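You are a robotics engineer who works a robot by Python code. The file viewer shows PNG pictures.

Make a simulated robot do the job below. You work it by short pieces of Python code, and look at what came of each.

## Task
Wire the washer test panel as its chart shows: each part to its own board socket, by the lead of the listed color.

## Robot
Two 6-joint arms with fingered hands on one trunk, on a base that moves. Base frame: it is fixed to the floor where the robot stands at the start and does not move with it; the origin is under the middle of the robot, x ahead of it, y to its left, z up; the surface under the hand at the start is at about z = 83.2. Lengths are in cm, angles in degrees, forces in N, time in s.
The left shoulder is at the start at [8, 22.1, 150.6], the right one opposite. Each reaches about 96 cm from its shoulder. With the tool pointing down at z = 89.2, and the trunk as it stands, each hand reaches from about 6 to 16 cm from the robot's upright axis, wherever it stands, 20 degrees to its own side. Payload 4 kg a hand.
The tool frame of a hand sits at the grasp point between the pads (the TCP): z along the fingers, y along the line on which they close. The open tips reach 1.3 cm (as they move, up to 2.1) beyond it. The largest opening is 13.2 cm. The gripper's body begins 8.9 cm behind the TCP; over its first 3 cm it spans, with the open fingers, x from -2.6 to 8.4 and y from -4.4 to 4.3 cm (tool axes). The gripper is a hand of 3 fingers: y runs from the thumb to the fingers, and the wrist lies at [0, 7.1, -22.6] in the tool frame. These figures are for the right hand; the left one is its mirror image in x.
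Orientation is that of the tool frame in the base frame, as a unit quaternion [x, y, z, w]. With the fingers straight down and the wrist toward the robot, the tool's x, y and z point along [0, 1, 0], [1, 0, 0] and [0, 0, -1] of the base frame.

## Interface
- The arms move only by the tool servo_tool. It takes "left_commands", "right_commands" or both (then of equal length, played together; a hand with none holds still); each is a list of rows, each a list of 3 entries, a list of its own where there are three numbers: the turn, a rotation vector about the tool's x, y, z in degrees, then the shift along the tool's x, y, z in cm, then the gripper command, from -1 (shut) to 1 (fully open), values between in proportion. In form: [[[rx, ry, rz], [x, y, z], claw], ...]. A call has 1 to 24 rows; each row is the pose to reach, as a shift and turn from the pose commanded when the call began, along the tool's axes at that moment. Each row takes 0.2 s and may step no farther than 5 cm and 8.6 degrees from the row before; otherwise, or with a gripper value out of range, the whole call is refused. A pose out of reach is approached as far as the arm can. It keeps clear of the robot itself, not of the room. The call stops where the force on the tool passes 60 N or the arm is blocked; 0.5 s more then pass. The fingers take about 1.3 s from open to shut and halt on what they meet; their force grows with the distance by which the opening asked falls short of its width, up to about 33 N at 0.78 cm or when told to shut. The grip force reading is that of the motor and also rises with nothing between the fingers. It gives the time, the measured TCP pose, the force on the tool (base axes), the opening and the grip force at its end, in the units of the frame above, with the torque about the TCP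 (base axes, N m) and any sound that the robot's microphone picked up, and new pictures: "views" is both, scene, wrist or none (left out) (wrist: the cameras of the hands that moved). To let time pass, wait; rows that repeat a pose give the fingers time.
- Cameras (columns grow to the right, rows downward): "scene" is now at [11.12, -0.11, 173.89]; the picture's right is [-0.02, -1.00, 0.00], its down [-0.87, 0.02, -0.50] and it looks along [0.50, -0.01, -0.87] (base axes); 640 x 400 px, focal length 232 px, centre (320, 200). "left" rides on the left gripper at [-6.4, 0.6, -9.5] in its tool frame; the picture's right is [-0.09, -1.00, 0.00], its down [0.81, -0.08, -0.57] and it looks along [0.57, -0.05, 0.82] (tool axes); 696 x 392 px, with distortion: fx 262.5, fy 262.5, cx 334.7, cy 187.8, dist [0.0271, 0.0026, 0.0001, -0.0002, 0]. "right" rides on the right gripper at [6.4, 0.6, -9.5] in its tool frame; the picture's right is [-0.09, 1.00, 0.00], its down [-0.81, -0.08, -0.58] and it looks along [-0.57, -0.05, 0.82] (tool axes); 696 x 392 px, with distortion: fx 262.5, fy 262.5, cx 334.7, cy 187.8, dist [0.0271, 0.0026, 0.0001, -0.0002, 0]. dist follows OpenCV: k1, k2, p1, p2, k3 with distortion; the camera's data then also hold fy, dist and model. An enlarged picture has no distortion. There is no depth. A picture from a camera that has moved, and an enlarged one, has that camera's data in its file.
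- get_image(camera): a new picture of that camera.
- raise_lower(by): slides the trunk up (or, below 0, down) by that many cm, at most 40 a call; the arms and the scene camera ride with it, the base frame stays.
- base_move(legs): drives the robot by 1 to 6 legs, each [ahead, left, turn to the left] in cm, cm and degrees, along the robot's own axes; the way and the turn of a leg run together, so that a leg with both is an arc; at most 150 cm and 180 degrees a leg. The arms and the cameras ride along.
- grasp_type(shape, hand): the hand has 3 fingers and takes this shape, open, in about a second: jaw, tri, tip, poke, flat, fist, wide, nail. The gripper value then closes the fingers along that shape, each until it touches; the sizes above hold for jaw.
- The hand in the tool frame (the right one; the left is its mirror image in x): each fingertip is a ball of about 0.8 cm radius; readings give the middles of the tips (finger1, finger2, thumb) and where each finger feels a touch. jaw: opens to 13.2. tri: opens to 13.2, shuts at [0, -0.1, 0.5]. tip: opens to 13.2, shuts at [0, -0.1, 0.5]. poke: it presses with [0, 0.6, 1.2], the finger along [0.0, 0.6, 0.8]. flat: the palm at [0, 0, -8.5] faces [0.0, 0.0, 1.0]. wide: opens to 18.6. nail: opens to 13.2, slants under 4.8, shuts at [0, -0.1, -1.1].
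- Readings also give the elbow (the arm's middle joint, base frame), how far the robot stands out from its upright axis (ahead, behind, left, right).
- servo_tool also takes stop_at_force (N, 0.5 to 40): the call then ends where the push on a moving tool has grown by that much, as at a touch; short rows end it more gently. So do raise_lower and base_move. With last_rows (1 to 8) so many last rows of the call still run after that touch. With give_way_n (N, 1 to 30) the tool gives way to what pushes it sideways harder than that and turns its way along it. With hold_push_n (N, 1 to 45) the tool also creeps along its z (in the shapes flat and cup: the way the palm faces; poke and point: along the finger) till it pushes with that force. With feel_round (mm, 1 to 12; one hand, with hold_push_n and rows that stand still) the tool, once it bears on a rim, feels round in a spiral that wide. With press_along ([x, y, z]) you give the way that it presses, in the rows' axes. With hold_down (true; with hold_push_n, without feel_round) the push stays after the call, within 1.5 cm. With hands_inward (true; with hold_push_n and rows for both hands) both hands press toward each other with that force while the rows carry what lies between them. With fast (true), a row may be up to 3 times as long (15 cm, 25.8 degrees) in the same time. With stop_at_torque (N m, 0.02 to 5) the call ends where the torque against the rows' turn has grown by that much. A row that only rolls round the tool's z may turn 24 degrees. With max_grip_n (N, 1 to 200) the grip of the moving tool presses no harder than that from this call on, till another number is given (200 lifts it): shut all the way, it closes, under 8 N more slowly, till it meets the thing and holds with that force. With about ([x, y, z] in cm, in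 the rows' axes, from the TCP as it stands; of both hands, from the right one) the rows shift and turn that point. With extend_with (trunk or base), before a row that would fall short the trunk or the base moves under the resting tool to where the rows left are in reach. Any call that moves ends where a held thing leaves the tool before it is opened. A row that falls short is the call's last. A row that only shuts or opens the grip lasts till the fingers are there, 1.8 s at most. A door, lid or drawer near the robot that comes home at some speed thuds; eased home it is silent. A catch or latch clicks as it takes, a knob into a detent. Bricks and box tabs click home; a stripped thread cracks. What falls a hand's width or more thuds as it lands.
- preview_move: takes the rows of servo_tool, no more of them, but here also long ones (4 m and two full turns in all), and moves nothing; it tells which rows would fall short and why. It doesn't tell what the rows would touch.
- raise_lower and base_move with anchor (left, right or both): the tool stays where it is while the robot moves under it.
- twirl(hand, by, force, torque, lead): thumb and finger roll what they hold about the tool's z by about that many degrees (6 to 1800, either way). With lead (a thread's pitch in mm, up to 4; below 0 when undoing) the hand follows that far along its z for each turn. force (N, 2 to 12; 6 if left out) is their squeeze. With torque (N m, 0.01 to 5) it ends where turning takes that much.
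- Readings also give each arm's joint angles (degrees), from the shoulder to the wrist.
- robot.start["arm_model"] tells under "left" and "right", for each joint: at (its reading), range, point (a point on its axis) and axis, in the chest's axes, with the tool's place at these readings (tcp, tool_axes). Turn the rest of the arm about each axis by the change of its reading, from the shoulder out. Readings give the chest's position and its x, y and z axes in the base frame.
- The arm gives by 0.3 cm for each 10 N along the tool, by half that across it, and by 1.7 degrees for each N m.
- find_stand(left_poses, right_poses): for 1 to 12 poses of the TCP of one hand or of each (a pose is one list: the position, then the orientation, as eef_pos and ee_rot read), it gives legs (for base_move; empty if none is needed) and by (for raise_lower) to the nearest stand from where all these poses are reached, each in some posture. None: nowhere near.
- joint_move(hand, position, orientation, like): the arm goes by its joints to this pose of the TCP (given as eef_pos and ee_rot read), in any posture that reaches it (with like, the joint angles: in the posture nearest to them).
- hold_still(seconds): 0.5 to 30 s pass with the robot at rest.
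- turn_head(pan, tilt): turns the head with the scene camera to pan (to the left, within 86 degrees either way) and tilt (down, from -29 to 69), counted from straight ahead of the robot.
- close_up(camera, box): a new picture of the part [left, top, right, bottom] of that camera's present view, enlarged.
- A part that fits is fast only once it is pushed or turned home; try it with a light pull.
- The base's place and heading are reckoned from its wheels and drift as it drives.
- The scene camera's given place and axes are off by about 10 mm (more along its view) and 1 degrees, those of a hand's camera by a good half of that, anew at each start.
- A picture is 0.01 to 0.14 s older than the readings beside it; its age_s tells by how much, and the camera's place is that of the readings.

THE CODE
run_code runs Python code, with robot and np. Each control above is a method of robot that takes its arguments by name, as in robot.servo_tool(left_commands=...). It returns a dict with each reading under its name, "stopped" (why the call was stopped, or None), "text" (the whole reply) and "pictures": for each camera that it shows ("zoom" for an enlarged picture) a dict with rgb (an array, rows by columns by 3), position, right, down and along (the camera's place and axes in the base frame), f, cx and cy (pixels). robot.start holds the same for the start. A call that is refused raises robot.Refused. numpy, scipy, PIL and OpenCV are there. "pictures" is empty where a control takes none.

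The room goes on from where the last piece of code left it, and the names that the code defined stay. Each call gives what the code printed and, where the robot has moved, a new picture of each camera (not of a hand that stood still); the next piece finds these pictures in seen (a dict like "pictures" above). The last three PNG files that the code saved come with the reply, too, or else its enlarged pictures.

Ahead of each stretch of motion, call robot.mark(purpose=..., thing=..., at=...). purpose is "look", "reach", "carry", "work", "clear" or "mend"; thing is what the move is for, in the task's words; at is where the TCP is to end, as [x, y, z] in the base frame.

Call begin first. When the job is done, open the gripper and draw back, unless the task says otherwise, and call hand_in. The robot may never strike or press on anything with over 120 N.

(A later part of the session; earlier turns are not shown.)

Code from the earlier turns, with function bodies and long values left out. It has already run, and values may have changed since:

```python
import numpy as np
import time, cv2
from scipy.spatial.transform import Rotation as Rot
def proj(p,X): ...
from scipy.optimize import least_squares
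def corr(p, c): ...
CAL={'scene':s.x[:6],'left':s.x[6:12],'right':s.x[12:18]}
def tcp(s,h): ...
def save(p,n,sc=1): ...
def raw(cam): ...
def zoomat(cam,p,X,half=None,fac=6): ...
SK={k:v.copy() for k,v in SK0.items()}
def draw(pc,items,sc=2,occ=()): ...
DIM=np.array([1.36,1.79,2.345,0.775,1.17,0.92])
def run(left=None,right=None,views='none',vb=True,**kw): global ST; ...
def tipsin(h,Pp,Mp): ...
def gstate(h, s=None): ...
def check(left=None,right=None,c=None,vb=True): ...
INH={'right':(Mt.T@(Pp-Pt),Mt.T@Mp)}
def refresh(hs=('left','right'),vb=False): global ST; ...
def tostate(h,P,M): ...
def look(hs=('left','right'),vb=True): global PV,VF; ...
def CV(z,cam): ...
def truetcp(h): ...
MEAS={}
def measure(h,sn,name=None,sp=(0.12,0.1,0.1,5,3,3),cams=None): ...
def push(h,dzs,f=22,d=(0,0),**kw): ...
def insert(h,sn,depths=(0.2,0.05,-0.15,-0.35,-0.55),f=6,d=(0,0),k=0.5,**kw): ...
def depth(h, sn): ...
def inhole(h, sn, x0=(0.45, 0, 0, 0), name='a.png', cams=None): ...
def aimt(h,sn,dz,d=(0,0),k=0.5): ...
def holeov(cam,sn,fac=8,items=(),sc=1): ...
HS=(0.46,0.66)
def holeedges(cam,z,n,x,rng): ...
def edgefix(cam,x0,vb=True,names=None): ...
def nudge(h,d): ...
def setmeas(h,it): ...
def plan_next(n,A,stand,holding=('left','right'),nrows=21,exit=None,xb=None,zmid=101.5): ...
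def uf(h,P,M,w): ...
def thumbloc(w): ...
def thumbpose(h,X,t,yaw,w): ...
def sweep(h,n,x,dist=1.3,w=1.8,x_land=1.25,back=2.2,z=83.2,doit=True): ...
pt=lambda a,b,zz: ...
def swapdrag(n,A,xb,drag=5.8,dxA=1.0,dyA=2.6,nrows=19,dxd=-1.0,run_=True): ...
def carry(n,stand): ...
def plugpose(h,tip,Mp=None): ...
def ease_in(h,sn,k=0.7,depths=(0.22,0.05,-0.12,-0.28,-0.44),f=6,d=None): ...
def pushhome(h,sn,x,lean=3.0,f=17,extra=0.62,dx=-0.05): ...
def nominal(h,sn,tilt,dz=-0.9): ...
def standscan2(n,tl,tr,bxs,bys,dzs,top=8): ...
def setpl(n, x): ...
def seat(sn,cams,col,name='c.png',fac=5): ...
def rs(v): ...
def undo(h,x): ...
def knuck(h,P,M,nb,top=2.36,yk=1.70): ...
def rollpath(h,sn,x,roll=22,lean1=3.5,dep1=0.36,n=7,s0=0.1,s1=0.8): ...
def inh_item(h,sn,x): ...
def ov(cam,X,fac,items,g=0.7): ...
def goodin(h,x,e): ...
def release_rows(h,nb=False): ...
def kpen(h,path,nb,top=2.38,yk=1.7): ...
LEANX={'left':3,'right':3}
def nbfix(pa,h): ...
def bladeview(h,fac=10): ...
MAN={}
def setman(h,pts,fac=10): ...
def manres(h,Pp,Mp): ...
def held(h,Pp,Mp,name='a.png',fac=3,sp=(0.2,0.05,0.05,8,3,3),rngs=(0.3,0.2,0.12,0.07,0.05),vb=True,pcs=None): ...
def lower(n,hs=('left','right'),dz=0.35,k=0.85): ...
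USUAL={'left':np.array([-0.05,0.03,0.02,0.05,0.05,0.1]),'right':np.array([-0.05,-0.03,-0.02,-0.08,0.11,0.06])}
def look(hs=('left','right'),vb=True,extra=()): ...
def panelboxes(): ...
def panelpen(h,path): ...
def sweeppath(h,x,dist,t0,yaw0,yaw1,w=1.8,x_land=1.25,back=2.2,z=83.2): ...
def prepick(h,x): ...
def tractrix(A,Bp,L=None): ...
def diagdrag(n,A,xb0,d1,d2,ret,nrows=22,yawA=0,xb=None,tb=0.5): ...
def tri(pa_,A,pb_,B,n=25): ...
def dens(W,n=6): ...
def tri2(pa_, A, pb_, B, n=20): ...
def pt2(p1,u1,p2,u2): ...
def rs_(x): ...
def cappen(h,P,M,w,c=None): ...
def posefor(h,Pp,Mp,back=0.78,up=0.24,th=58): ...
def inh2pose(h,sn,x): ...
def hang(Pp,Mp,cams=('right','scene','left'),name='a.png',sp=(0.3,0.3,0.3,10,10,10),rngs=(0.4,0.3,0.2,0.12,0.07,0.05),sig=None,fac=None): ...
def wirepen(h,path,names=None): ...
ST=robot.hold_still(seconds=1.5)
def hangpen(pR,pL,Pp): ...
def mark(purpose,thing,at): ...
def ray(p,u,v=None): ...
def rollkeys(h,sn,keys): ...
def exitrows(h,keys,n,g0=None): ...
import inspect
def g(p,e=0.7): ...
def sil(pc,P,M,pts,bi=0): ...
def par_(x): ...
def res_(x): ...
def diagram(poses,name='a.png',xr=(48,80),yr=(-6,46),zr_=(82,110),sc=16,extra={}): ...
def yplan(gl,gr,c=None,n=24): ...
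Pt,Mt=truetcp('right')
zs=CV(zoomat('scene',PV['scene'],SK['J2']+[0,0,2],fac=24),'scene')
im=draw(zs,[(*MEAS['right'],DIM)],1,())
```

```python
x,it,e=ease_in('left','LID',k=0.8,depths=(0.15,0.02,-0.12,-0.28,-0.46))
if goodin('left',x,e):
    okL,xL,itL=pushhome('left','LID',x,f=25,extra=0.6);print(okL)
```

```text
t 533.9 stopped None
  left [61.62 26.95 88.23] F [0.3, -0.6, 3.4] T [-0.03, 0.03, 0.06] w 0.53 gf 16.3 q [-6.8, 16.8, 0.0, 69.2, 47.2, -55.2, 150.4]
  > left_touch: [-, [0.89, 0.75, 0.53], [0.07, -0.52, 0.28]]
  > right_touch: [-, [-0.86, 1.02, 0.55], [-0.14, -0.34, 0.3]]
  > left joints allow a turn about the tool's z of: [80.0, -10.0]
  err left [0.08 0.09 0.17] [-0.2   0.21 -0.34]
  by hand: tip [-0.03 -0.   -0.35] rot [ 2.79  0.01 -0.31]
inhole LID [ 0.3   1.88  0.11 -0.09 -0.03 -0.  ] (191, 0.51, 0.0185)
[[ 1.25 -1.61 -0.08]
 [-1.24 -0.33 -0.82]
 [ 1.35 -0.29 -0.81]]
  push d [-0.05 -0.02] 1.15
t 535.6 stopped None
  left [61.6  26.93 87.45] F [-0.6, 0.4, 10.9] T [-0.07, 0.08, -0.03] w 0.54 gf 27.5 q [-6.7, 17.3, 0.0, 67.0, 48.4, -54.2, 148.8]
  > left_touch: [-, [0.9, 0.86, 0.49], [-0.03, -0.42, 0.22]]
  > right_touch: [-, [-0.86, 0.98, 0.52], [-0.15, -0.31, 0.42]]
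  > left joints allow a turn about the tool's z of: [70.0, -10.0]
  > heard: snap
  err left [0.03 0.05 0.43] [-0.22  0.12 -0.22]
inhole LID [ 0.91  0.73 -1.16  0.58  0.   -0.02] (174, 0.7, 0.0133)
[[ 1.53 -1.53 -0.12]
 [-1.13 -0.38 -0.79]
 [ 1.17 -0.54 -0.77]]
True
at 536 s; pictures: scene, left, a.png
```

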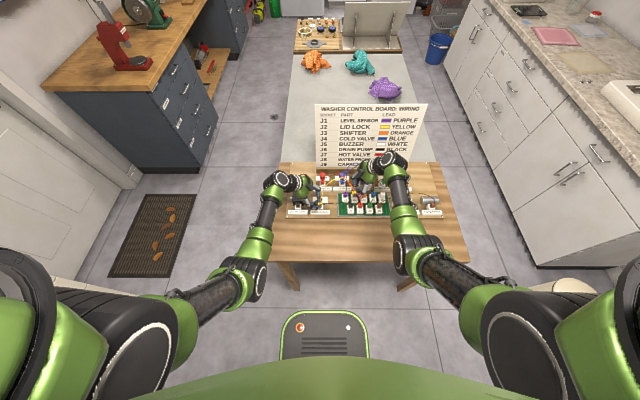

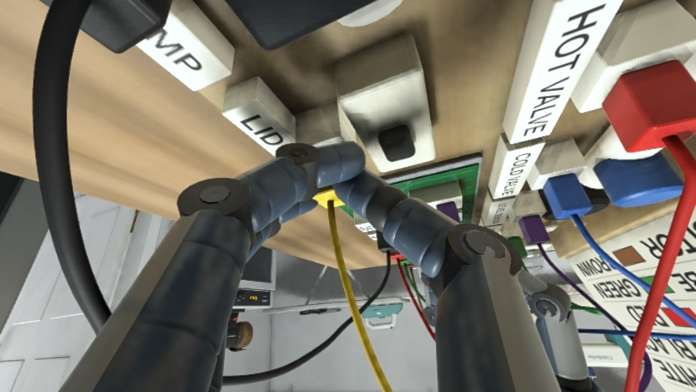

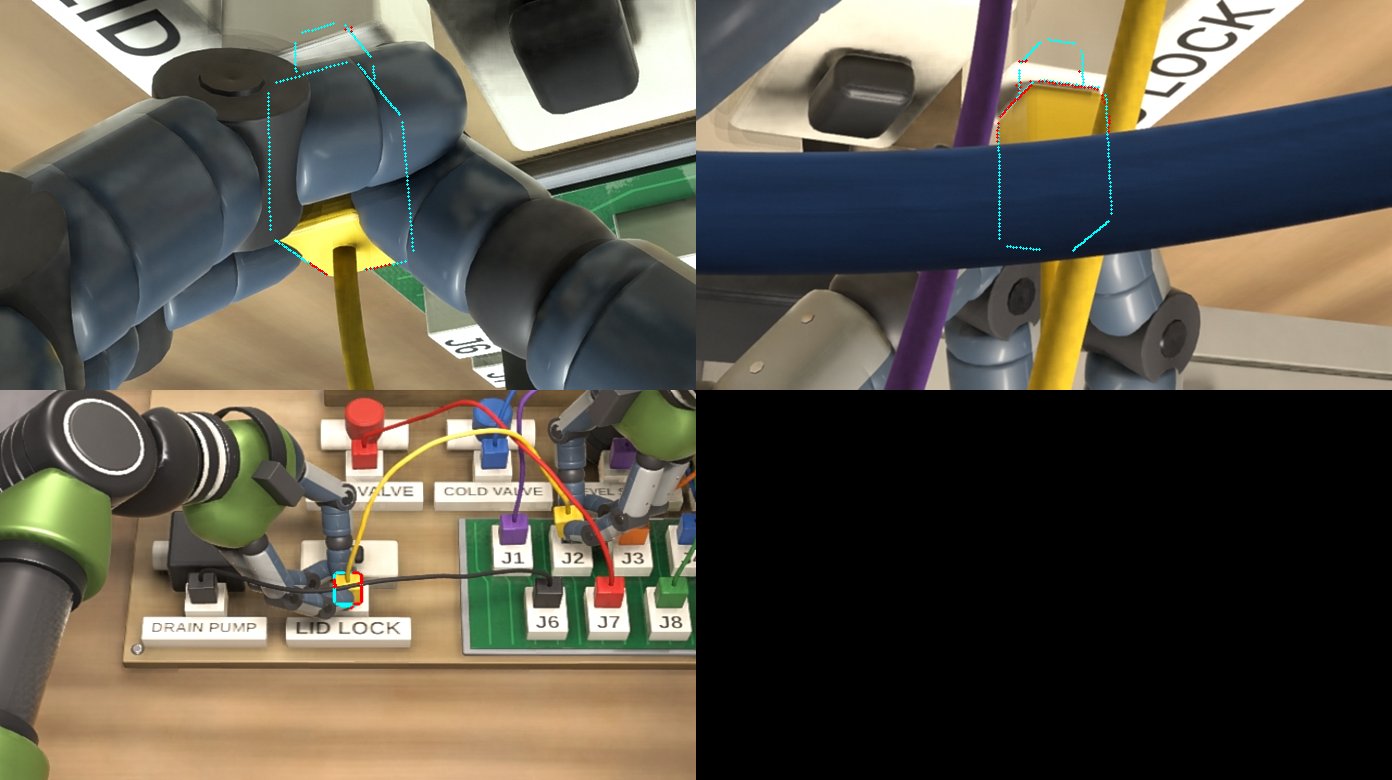

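```python
look();measure('right','J2',sp=(0.05,0.05,0.05,1.5,1.0,1.5))
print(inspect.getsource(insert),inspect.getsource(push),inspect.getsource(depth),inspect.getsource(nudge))
for lx in (10.5,11.5,12.5):
    LEANX['right']=lx;path=[(*aimt('right','J2',dz,k=0.7),-1) for dz in (0.2,0.05,-0.12,-0.26,-0.38)];print(lx,kpen('right',path,'J3',yk=1.45),kpen('right',path,'J3',yk=1.7))
LEANX['right']=11.0
save(holeov('right','J2',8,[(*MEAS['right'],DIM)]),'c.png')
```

```text
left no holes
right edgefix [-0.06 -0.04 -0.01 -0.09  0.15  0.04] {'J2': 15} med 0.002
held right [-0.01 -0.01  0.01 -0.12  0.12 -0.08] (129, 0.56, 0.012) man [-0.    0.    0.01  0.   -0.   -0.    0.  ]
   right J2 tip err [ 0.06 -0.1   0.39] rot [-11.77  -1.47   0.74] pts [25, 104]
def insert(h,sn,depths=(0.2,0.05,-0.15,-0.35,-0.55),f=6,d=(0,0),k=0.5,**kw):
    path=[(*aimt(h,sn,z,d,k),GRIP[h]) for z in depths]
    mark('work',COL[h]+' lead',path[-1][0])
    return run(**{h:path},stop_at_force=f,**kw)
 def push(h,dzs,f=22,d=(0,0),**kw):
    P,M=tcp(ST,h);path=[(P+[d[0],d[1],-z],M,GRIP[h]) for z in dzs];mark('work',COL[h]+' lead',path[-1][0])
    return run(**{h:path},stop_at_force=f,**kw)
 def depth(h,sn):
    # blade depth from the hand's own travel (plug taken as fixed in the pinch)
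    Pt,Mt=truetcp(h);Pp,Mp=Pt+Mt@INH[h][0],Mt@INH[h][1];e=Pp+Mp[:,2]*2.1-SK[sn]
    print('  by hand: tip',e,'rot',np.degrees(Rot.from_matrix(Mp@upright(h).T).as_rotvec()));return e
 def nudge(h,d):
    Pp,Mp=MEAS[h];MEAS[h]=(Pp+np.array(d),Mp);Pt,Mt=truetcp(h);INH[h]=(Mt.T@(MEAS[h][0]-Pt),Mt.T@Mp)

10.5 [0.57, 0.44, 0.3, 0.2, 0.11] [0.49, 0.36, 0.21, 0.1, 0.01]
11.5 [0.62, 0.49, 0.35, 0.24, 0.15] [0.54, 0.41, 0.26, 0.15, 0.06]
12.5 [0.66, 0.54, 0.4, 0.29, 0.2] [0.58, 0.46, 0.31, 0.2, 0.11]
at 536 s; pictures: b.png, c.png
```

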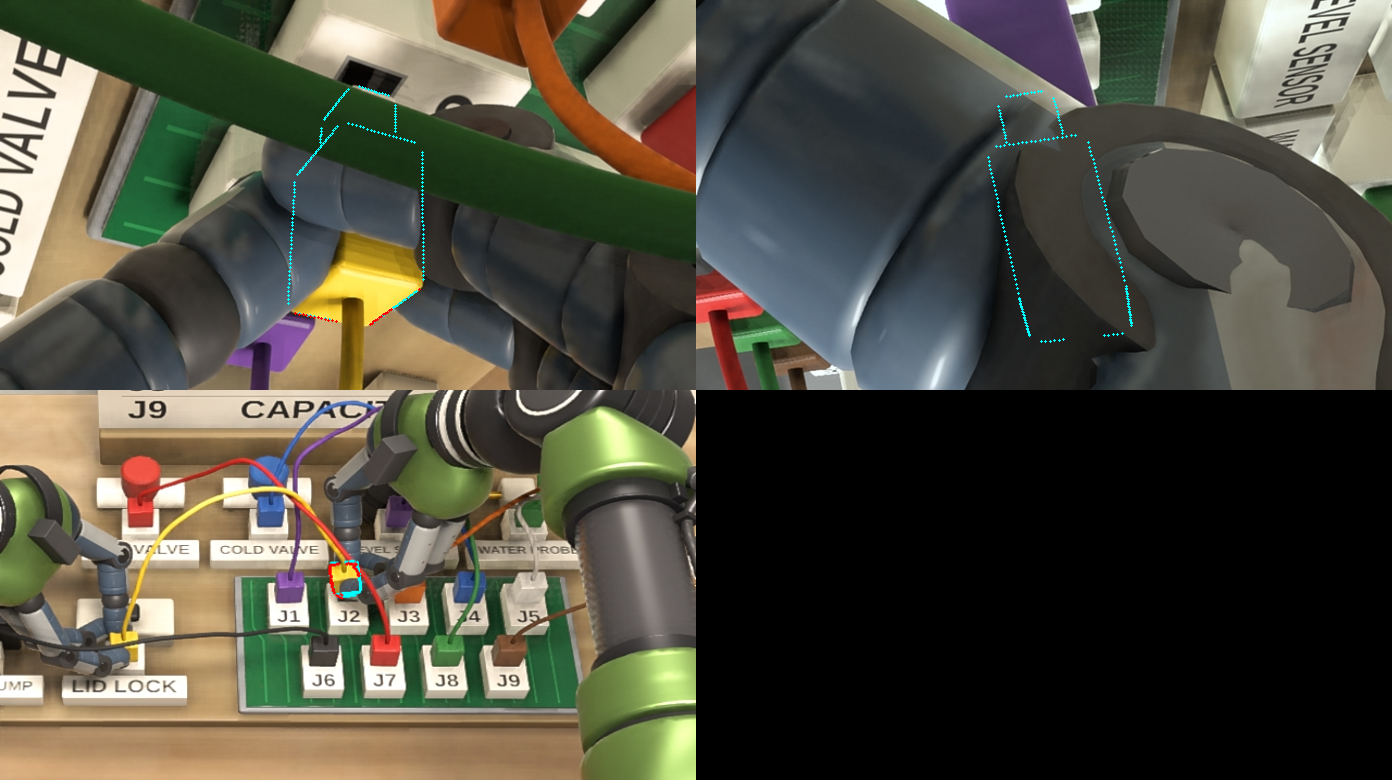

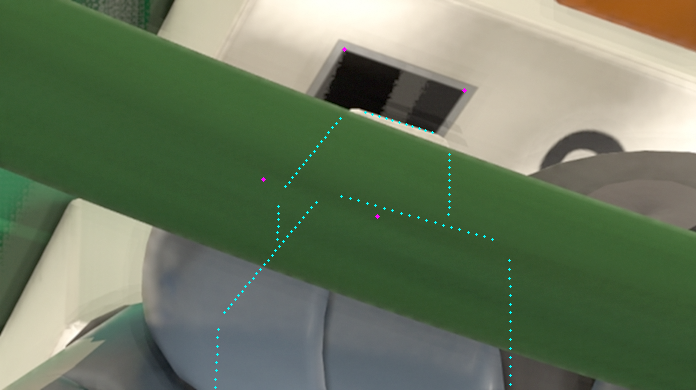

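```python
LEANX['right']=11.5
x,it,e=ease_in('right','J2',k=0.7,depths=(0.2,0.05,-0.12,-0.26,-0.38),f=5,d=(0,0))
print(knuck('right',*truetcp('right'),'J3',yk=1.45))
save(holeov('right','J2',8,[it]),'c.png')
```

```text
t 537.4 stopped stopped in row 5 (right hand): the force on the tool changed by as much as was asked; the commanded pose now lies on the row's line, as far along as the tool got
  right [66.81 10.85 88.14] F [-0.5, -1.0, -0.1] T [-0.01, 0.02, 0.03] w 0.31 gf 15.9 q [1.9, 26.5, 0.0, 58.3, 39.4, -61.4, 144.6]
  > left_touch: [-, [0.81, 0.86, 0.5], [-0.03, -0.42, 0.19]]
  > right_touch: [-, [-0.97, 0.99, 0.52], [-0.11, -0.24, 0.38]]
  > right joints allow a turn about the tool's z of: [20.0, -50.0]
  > stopped in row 5 (right hand): the force on the tool changed by as much as was asked; the commanded pose now lies on the row's line, as far along as the tool got
  err right [-0.08  0.09  0.12] [0.49 0.18 0.3 ]
  by hand: tip [-0.12  0.05 -0.09] rot [-11.33  -0.29   0.48]
inhole J2 [  0.1  -12.11  -4.21   1.69   0.    -0.01] (138, 0.62, 0.0125)
[[ 1.14  1.53  0.16]
 [-1.28  0.3  -0.75]
 [ 1.31  0.27 -0.45]]
0.4
at 537 s; pictures: scene, right, b.png, c.png
```

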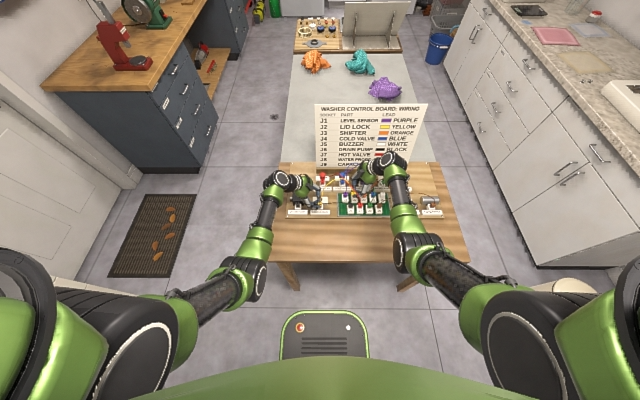

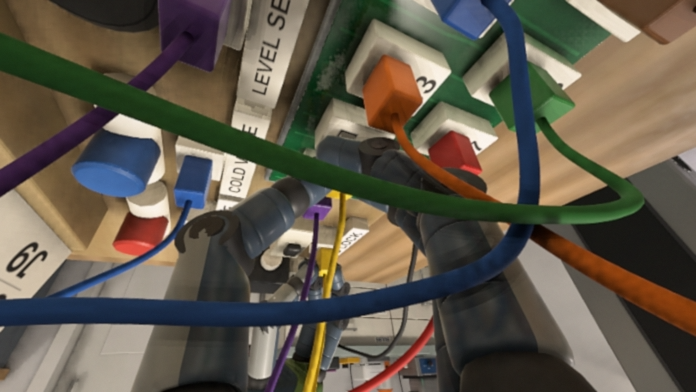

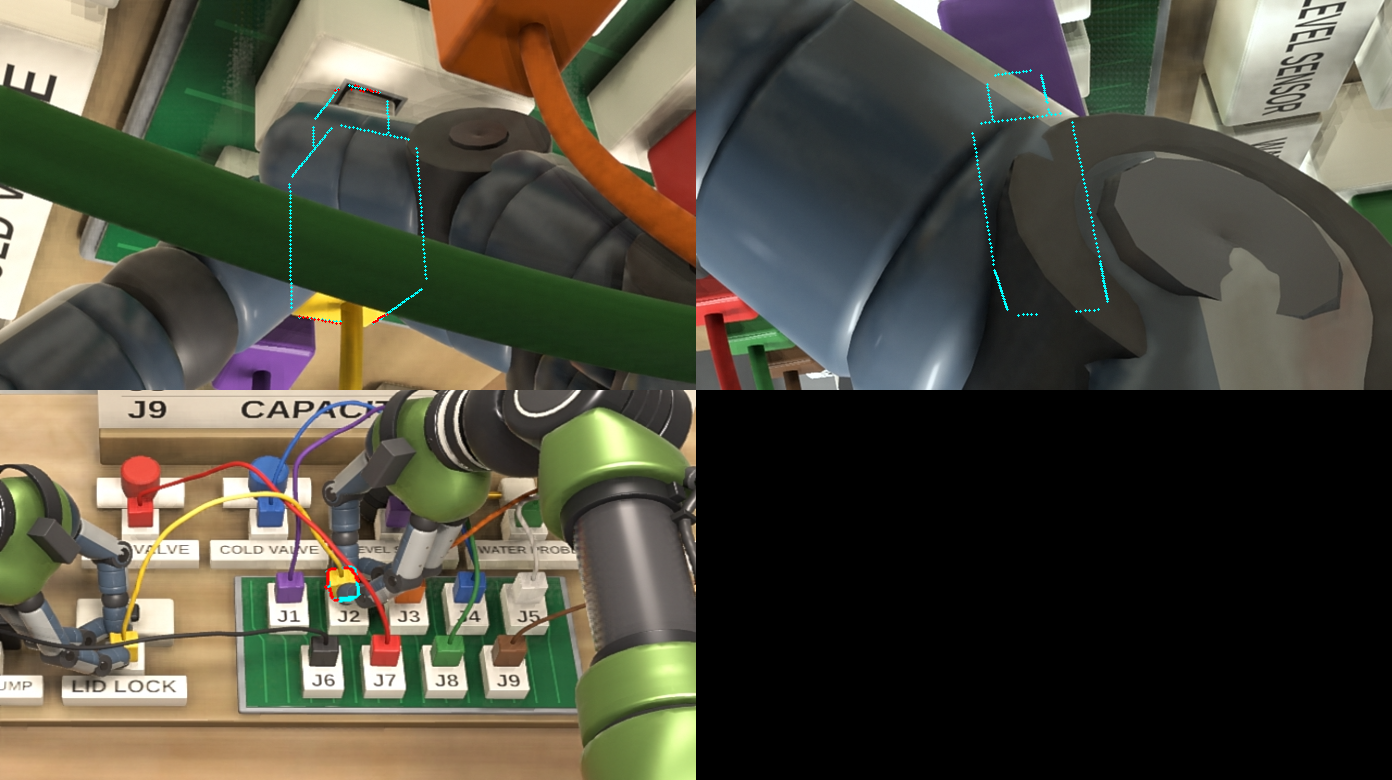

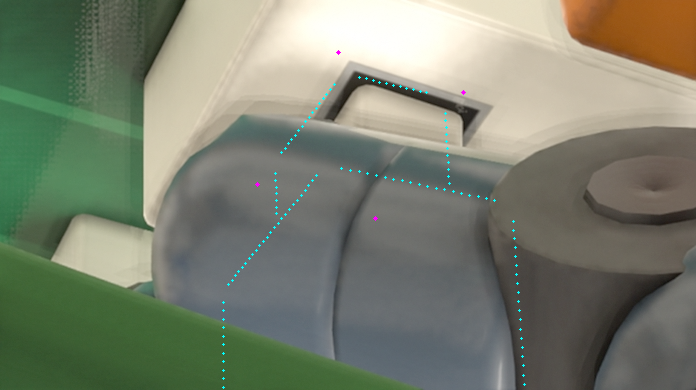

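```python
print(VF,USUAL);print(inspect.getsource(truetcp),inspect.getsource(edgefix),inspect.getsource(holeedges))
VF['right']=np.array([-0.06,-0.04,-0.01,-0.09,0.15,0.04]);VF['scene']=np.array([0.04,-0.04,-0.01,-0.01,-0.01,0.])
Pt,Mt=truetcp('right');Pp,Mp=Pt+Mt@INH['right'][0],Mt@INH['right'][1];depth('right','J2')
a=holeov('right','J2',14,[(Pp,Mp,DIM)])
zs=CV(zoomat('scene',PV['scene'],SK['J2']+[0,0,1.5],fac=24),'scene');im=draw(zs,[(Pp,Mp,DIM)],1,())
save(np.concatenate([a,im[:390]],1),'c.png');print(HS)
```

```text
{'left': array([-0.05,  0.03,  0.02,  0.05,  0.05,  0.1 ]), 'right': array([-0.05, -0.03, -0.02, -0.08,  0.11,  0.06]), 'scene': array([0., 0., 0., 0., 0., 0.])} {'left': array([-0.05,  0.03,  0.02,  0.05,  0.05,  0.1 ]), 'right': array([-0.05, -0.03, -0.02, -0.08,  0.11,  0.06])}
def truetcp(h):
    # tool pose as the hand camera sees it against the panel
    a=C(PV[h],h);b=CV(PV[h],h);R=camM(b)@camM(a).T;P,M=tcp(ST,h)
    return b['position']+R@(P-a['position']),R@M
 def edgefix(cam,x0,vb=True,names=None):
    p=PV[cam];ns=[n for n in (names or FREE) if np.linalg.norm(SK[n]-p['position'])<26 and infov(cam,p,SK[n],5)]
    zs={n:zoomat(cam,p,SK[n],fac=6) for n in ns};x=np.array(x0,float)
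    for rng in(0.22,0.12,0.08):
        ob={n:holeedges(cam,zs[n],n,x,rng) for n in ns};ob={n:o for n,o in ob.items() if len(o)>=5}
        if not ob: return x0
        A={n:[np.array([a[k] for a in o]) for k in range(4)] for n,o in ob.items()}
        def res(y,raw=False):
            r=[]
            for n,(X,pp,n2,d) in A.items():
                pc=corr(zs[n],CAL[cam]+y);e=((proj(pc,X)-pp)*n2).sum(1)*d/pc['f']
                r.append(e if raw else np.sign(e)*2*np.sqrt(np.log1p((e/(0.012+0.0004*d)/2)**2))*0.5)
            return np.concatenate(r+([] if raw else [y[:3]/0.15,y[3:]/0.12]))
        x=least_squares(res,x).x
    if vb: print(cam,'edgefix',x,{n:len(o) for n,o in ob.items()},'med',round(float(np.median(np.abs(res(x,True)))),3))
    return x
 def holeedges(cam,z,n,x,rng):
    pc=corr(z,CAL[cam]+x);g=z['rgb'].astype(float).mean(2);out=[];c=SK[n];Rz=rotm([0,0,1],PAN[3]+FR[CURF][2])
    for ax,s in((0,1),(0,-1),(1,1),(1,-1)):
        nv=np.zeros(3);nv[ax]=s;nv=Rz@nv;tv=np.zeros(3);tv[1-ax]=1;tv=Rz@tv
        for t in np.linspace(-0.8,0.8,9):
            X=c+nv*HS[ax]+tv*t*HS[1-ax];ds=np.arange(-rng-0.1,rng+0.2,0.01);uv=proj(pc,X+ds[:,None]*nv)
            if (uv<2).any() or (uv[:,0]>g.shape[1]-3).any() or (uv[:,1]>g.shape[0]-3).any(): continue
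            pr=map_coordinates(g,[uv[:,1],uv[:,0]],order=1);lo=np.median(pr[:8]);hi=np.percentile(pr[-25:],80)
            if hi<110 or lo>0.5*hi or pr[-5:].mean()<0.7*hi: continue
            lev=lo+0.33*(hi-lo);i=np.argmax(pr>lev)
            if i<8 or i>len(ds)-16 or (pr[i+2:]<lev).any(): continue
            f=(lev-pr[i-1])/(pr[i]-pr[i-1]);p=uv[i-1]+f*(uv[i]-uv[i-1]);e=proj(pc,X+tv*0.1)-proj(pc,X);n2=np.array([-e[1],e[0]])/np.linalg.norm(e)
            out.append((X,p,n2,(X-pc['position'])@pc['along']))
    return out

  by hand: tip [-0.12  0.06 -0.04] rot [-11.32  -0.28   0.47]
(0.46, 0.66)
at 537 s; pictures: c.png
```

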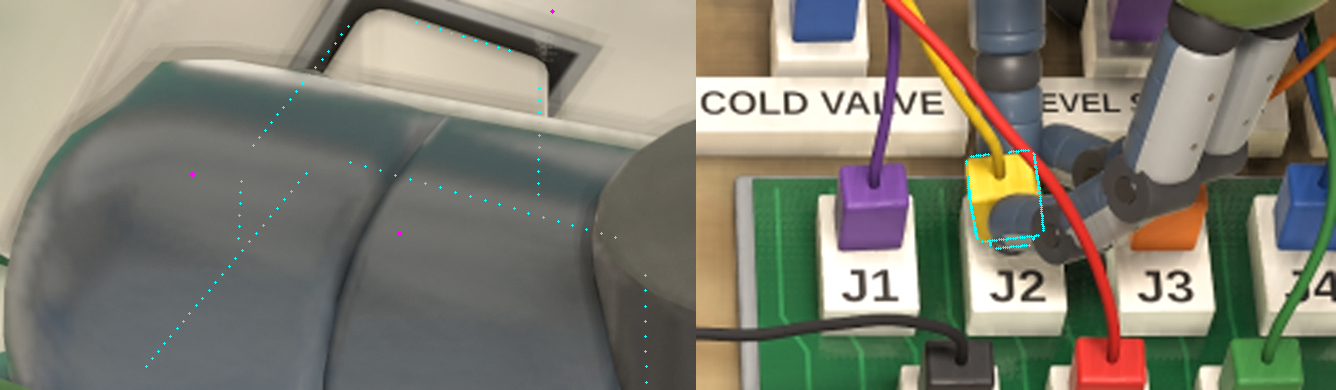

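```python
PV=refresh();PV['scene']=raw('scene')
z=zoomat('right',PV['right'],SK['J2']+[0,0,0.0],fac=10);pc=CV(z,'right')
Xc=SK['J2']+np.array([[a*HS[0],b*HS[1],0] for a,b in((-1,-1),(1,-1),(1,1),(-1,1))]);print(proj(pc,Xc))
zz=dict(z);save(zz['rgb'],'a.png',2)
zs=zoomat('scene',PV['scene'],SK['J2']+[0,0,1.5],fac=24);save(zs['rgb'],'b.png',1.5)
```

```text
[[495.79 105.63]
 [343.6   56.97]
 [244.13 219.26]
 [388.61 261.09]]
at 537 s; pictures: a.png, b.png
```

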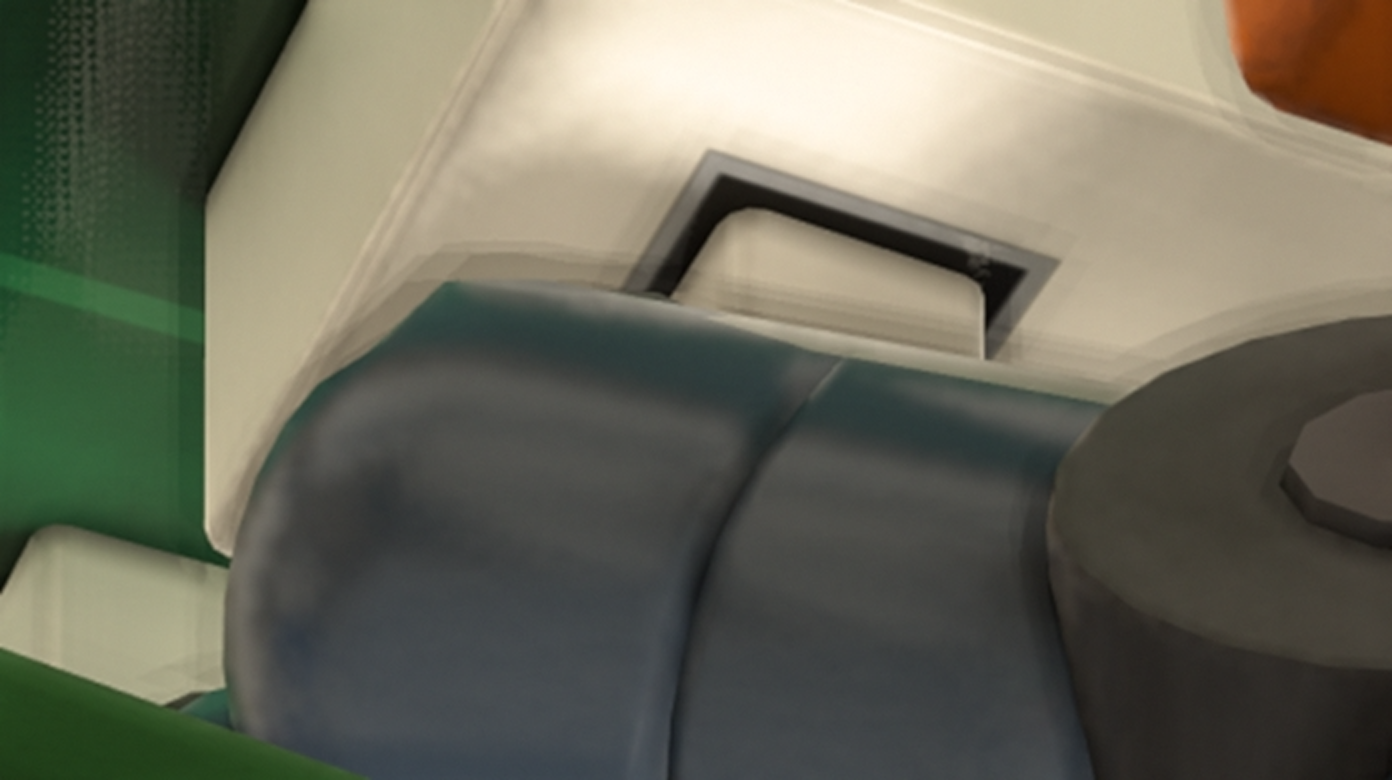

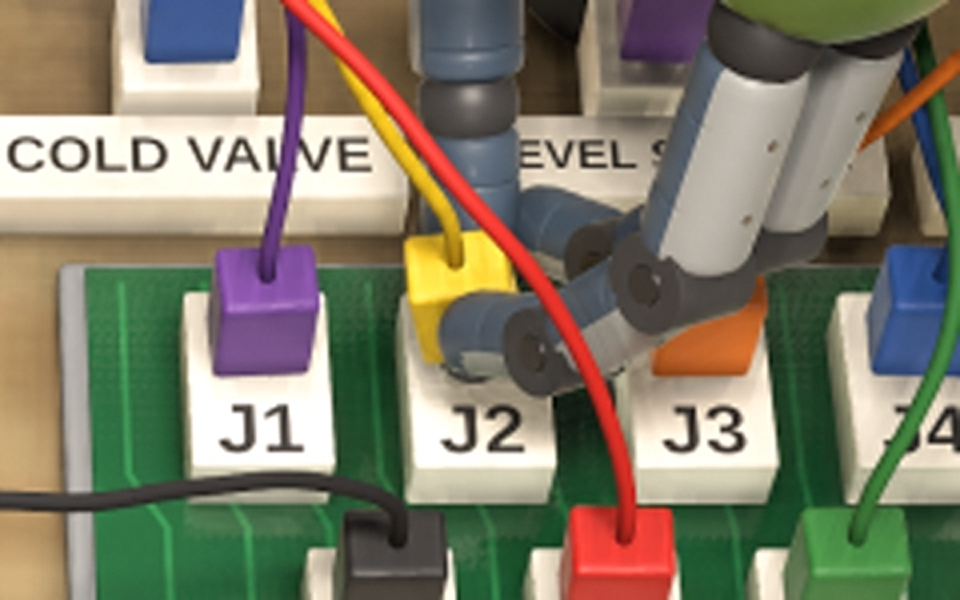

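```python
def cornerfix(cam,z,X,uv,x0):
    f=lambda y:np.r_[((proj(corr(z,CAL[cam]+y),X)-np.array(uv))/2.0).ravel(),(y[:3]-x0[:3])/0.1,(y[3:]-x0[3:])/0.2]
    s=least_squares(f,x0);VF[cam]=s.x;print(s.x,f(s.x)[:2*len(X)].round(1))
cornerfix('right',z,Xc[:2],[(513,135.5),(360,87.5)],USUAL['right'])
depth('right','J2')
x,it=inhole('right','J2',(0.15,-11.5,0,0),name='b.png',cams=('right','scene'));print(tipsin('right',*it[:2]),manres('right',*it[:2]))
Pt,Mt=truetcp('right');MEAS['right']=(Pt+Mt@INH['right'][0],Mt@INH['right'][1])
save(holeov('right','J2',8,[(*MEAS['right'],DIM)]),'c.png');print(gstate('right'))
```

```text
[-0.04 -0.04 -0.02 -0.18 -0.02  0.08] [-0.2  0.   0.2 -0. ]
  by hand: tip [-0.02  0.04 -0.21] rot [-11.34  -0.29   0.48]
inhole J2 [  0.21 -13.    -0.55   0.    -0.02   0.  ] (125, 0.78, 0.0072)
[[ 1.07  1.57  0.01]
 [-1.43  0.41 -0.76]
 [ 1.17  0.32 -0.63]] [ 0.01  0.02 -0.02 -0.03 -0.03 -0.03 -0.03]
[ 66.43  11.5   88.17 -18.26   4.6    5.61]
at 537 s; pictures: b.png, c.png
```

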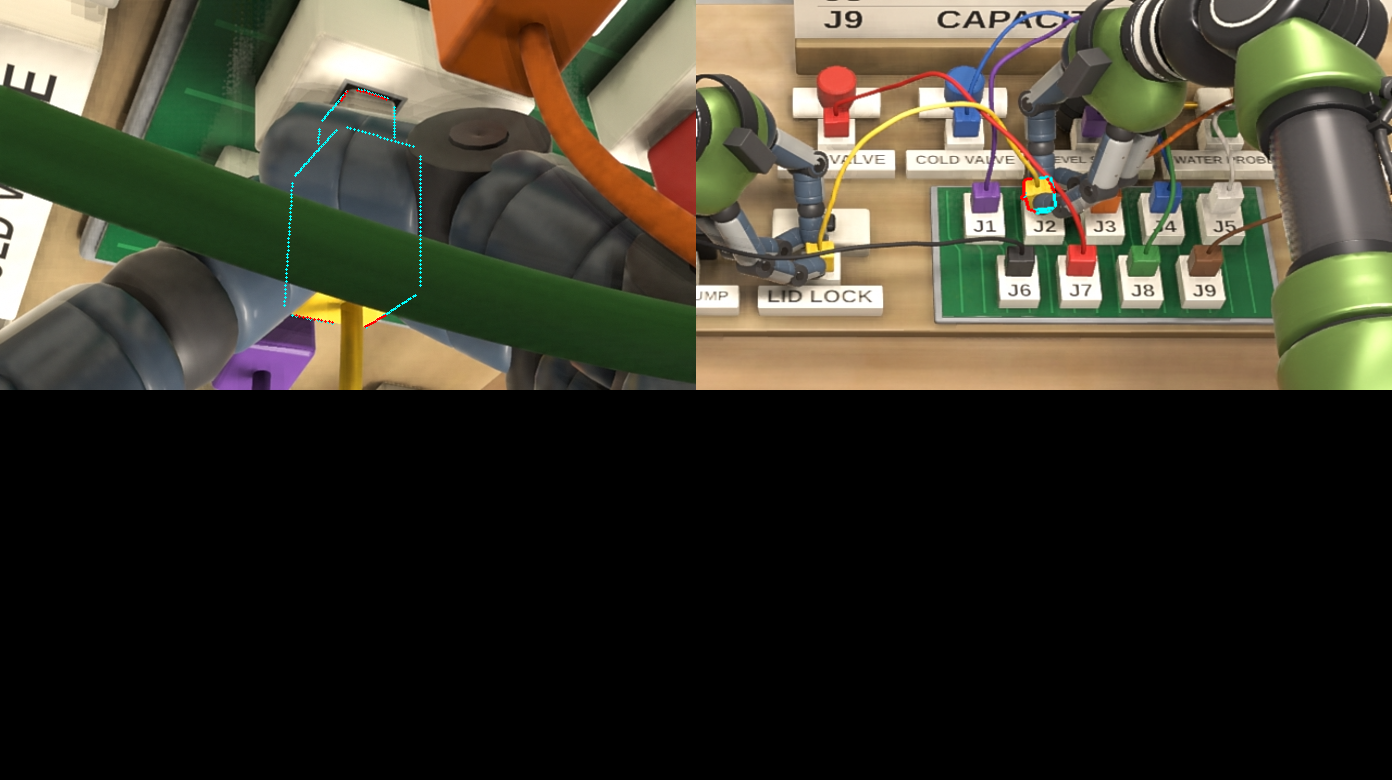

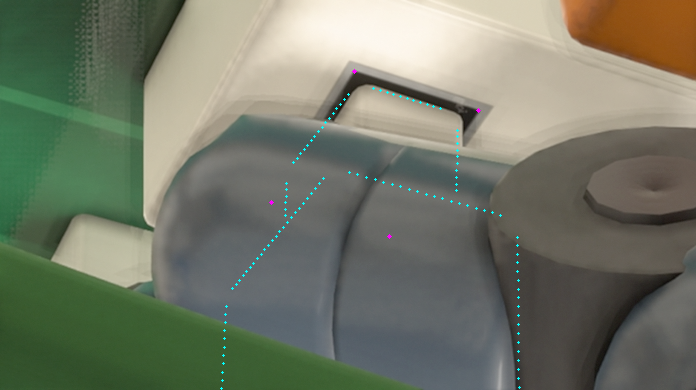

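```python
Ma=(MEAS['right'][0]+it[0])/2;Mb=Rot.from_matrix([MEAS['right'][1],it[1]]).mean().as_matrix();setmeas('right',(Ma,Mb));depth('right','J2')
keys=[(0.25,12.3,0),(0.31,12.3,3),(0.34,11,7.5),(0.36,8.5,13.5),(0.4,5.5,19.5),(0.43,3,25),(0.45,1.5,28.5)]
path=rollkeys('right','J2',keys)
for (P,M,g_),k_,kk in zip(path,keys,kpen('right',path,'J3',yk=1.45)): print(k_,tostate('right',P,M),kk,wirepen('right',[(P,M,g_)],['red']))
c_=check(right=path);print(c_)
print(kpen('right',rollkeys('right','J2',[(0.92,0,r_) for r_ in (20,24,27,30)]),'J3',yk=1.45),kpen('right',rollkeys('right','J2',[(0.92,0,r_) for r_ in (20,24,27,30)]),'J3',yk=1.9))
```

```text
by hand: tip [-0.02  0.01 -0.21] rot [-12.17  -0.42   0.24]
(0.25, 12.3, 0) [ 66.47  11.49  88.13 -18.16   4.31   6.01] 0.28 [(-0.4, 'l2', 'red')]
(0.31, 12.3, 3) [ 66.47  11.5   88.06 -15.15   3.99   6.23] 0.35 [(-0.3, 'l2', 'red')]
(0.34, 11, 7.5) [ 66.47  11.44  88.03 -11.94   3.63   6.44] 0.41 [(-0.2, 'l2', 'red')]
(0.36, 8.5, 13.5) [66.47 11.32 88.01 -8.42  3.23  6.65] 0.46 [(-0.0, 'l2', 'red')]
(0.4, 5.5, 19.5) [66.47 11.17 87.97 -5.41  2.88  6.81] 0.49 [(0.0, 'l2', 'red')]
(0.43, 3, 25) [66.47 11.05 87.93 -2.39  2.51  6.95] 0.55 [(0.1, 'l2', 'red')]
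(0.45, 1.5, 28.5) [66.47 10.98 87.9  -0.38  2.27  7.03] 0.6 [(0.2, 'l2', 'red')]
margins {'left': (23.0, 0, [-7.0, 18.0, 0.0, 66.0, 49.0, -54.0, 148.0]), 'right': (15.9, 0, [2.0, 28.0, 0.0, 56.0, 39.0, -61.0, 145.0])} 
 arms (12.4, 't3', 't3', 6) low {'left': (85.4, 'u1', 0), 'right': (86.6, 'u1', 0)} step [0.1 3.5]
(15.9, 12.4, np.True_)
[-0.23, -0.13, -0.0, 0.14] [-0.33, -0.17, -0.01, 0.15]
at 537 s; pictures: none, as the robot has not moved
```

```python
keys=[(0.25,12.3,0),(0.31,12.3,3.3),(0.34,11,8),(0.36,8.5,14.5),(0.4,5.5,21),(0.43,3,27),(0.45,1.5,30.5)]
path=rollkeys('right','J2',keys);c_=check(right=path);print(tostate('right',*path[-1][:2]))
if c_[0]>3 and c_[2]:
    mark('work','yellow lead',path[-1][0]);r=run(right=path,stop_at_force=10)
    MAN.clear();PV=refresh();PV['scene']=raw('scene')
    VF['right']=np.array([-0.05,-0.04,-0.02,-0.13,0.06,0.07])
    x,it=inhole('right','J2',(0.4,-2,0,0),name='b.png');print(tipsin('right',*it[:2]))
    save(holeov('right','J2',8,[it]),'c.png')
```

```text
margins {'left': (23.0, 0, [-7.0, 18.0, 0.0, 66.0, 49.0, -54.0, 148.0]), 'right': (15.6, 6, [-6.0, 28.0, 0.0, 60.0, 14.0, -61.0, 156.0])} 
 arms (12.3, 't3', 't3', 6) low {'left': (85.4, 'u1', 0), 'right': (86.6, 'u1', 0)} step [0.1 4. ]
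[66.47 10.98 87.89  1.64  2.02  7.11]
t 539.4 stopped None
  right [66.81 10.55 88.31] F [-1.3, 3.8, 2.1] T [0.09, -0.05, 0.01] w 0.31 gf 16.2 q [-6.1, 26.6, 0.0, 61.9, 14.2, -61.6, 156.7]
  > left_touch: [-, [0.95, 0.93, 0.47], [-0.01, -0.46, 0.16]]
  > right_touch: [-, [-0.93, 1.04, 0.67], [-0.11, -0.19, 0.29]]
  > right joints allow a turn about the tool's z of: [10.0, -70.0]
  err right [-0.01  0.1   0.04] [ 0.06  0.03 -0.03]
inhole J2 [ 0.35 -7.15  0.11  1.1  -0.01 -0.03] (116, 0.66, 0.0101)
[[ 1.06  1.69 -0.41]
 [-1.37  0.26 -0.55]
 [ 1.16  0.37 -0.52]]
at 539 s; pictures: scene, right, b.png, c.png
```

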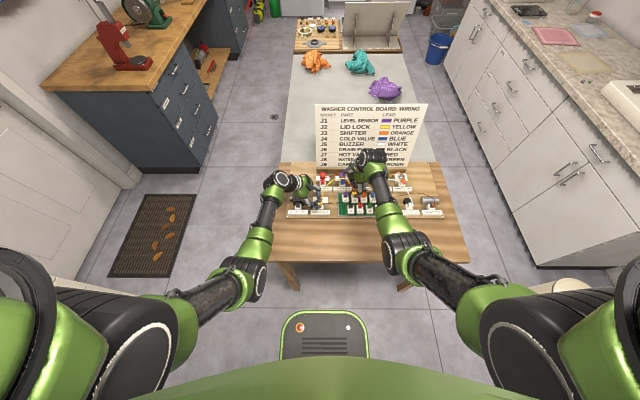

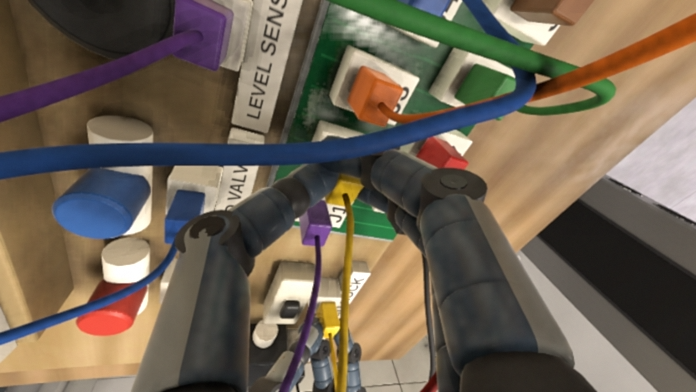

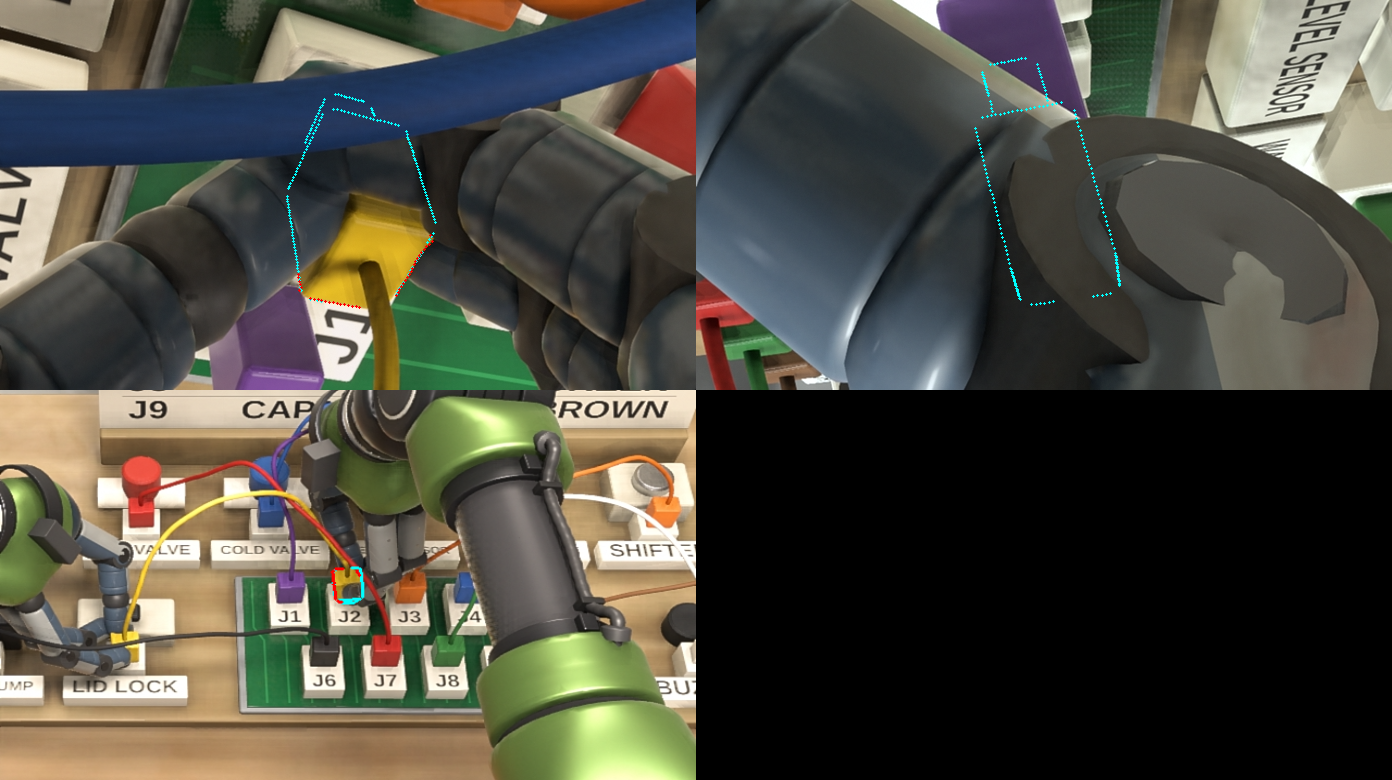

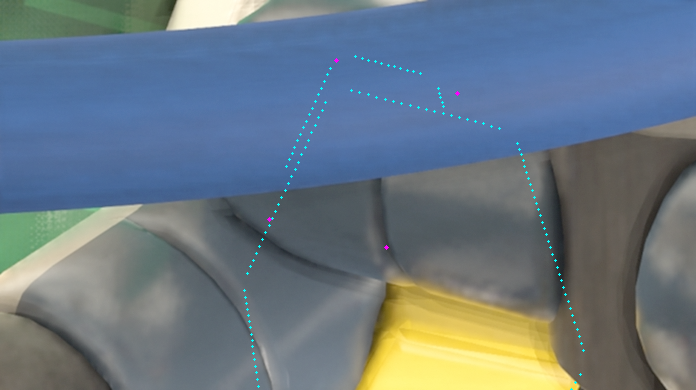

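```python
P,M=tcp(ST,'right');path=[(P+[-0.02,-0.12,-0.06],M,-1),(P+[-0.03,-0.2,-0.14],M,-1),(P+[-0.03,-0.25,-0.24],M,-1)]
mark('work','yellow lead',path[-1][0]);r=run(right=path,stop_at_force=10,max_grip_n=22)
PV=refresh();PV['scene']=raw('scene')
x,it=inhole('right','J2',(0.45,-4,0,0),name='b.png');print(tipsin('right',*it[:2]),knuck('right',*truetcp('right'),'J3',yk=1.45))
```

```text
t 540.3 stopped None
  right [66.89 10.41 88.27] F [0.4, 4.8, 6.2] T [0.14, 0.02, -0.03] w 0.29 gf 21.7 q [-5.9, 26.6, 0.0, 62.0, 14.4, -61.6, 156.4]
  > left_touch: [-, [0.92, 0.89, 0.46], [0.02, -0.33, 0.16]]
  > right_touch: [-, [-0.89, 1.13, 0.53], [-0.07, -0.22, 0.35]]
  > right joints allow a turn about the tool's z of: [10.0, -70.0]
  err right [ 0.07 -0.05  0.34] [0.08 0.01 0.12]
inhole J2 [ 0.29 -2.6  -1.07  0.83 -0.   -0.03] (108, 0.59, 0.0121)
[[ 1.2   1.84 -0.66]
 [-1.24  0.24 -0.63]
 [ 1.19  0.41 -0.5 ]] 0.71
at 540 s; pictures: scene, b.png
```

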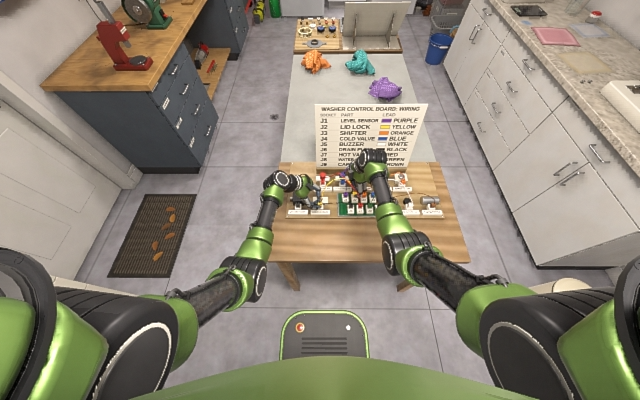

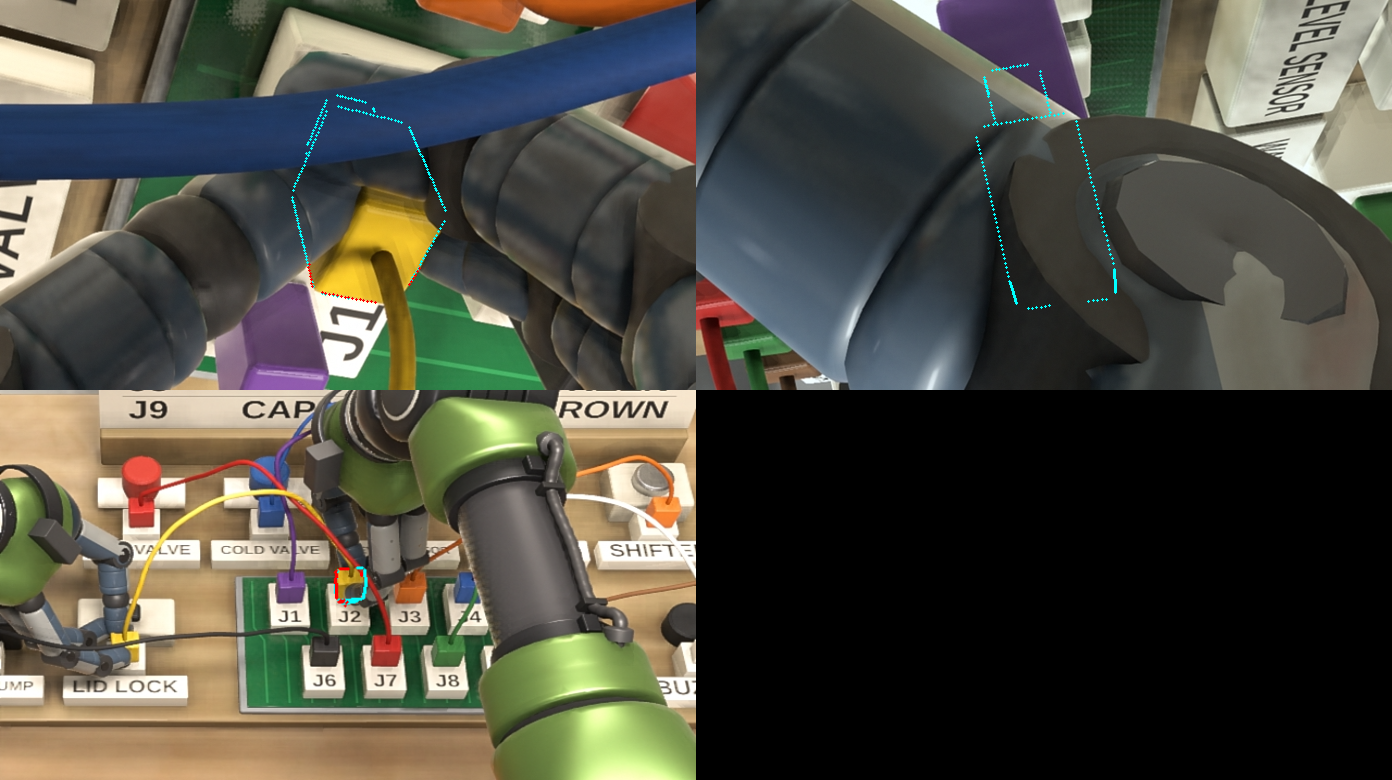

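```python
P,M=tcp(ST,'right');path=[(P+[-0.03,dy,-dz],M,-1) for dy,dz in((0.09,0.08),(0.1,0.26),(0.09,0.45),(0.07,0.63),(0.04,0.8),(0.01,0.95),(0.0,1.08))]
mark('work','yellow lead',path[-1][0]);r=run(right=path,stop_at_force=25,max_grip_n=28)
PV=refresh();PV['scene']=raw('scene')
x,it=inhole('right','J2',(0.9 if 'snap' in r['text'] else 0.5,-1,0,0),name='b.png');print(tipsin('right',*it[:2]),knuck('right',*truetcp('right'),'J3',yk=1.45))
```

```text
t 542.0 stopped None
  right [66.85 10.34 87.32] F [0.1, 2.3, 11.3] T [0.12, 0.13, -0.02] w 0.42 gf 27.9 q [-5.7, 27.1, 0.0, 59.6, 14.8, -60.0, 155.8]
  > left_touch: [-, [0.9, 0.96, 0.54], [-0.06, -0.43, 0.21]]
  > right_touch: [-, [-0.88, 1.07, 0.54], [-0.03, -0.22, 0.14]]
  > right joints allow a turn about the tool's z of: [10.0, -60.0]
  > heard: snap
  err right [ 0.04 -0.14  0.16] [ 0.06  0.17 -0.  ]
inhole J2 [ 0.99  0.89 -0.66 -1.01  0.01 -0.02] (109, 0.7, 0.0066)
[[ 1.38  1.66 -0.58]
 [-1.3   0.28 -0.52]
 [ 1.24  0.4  -0.54]] -0.06
at 542 s; pictures: scene, right, b.png
```

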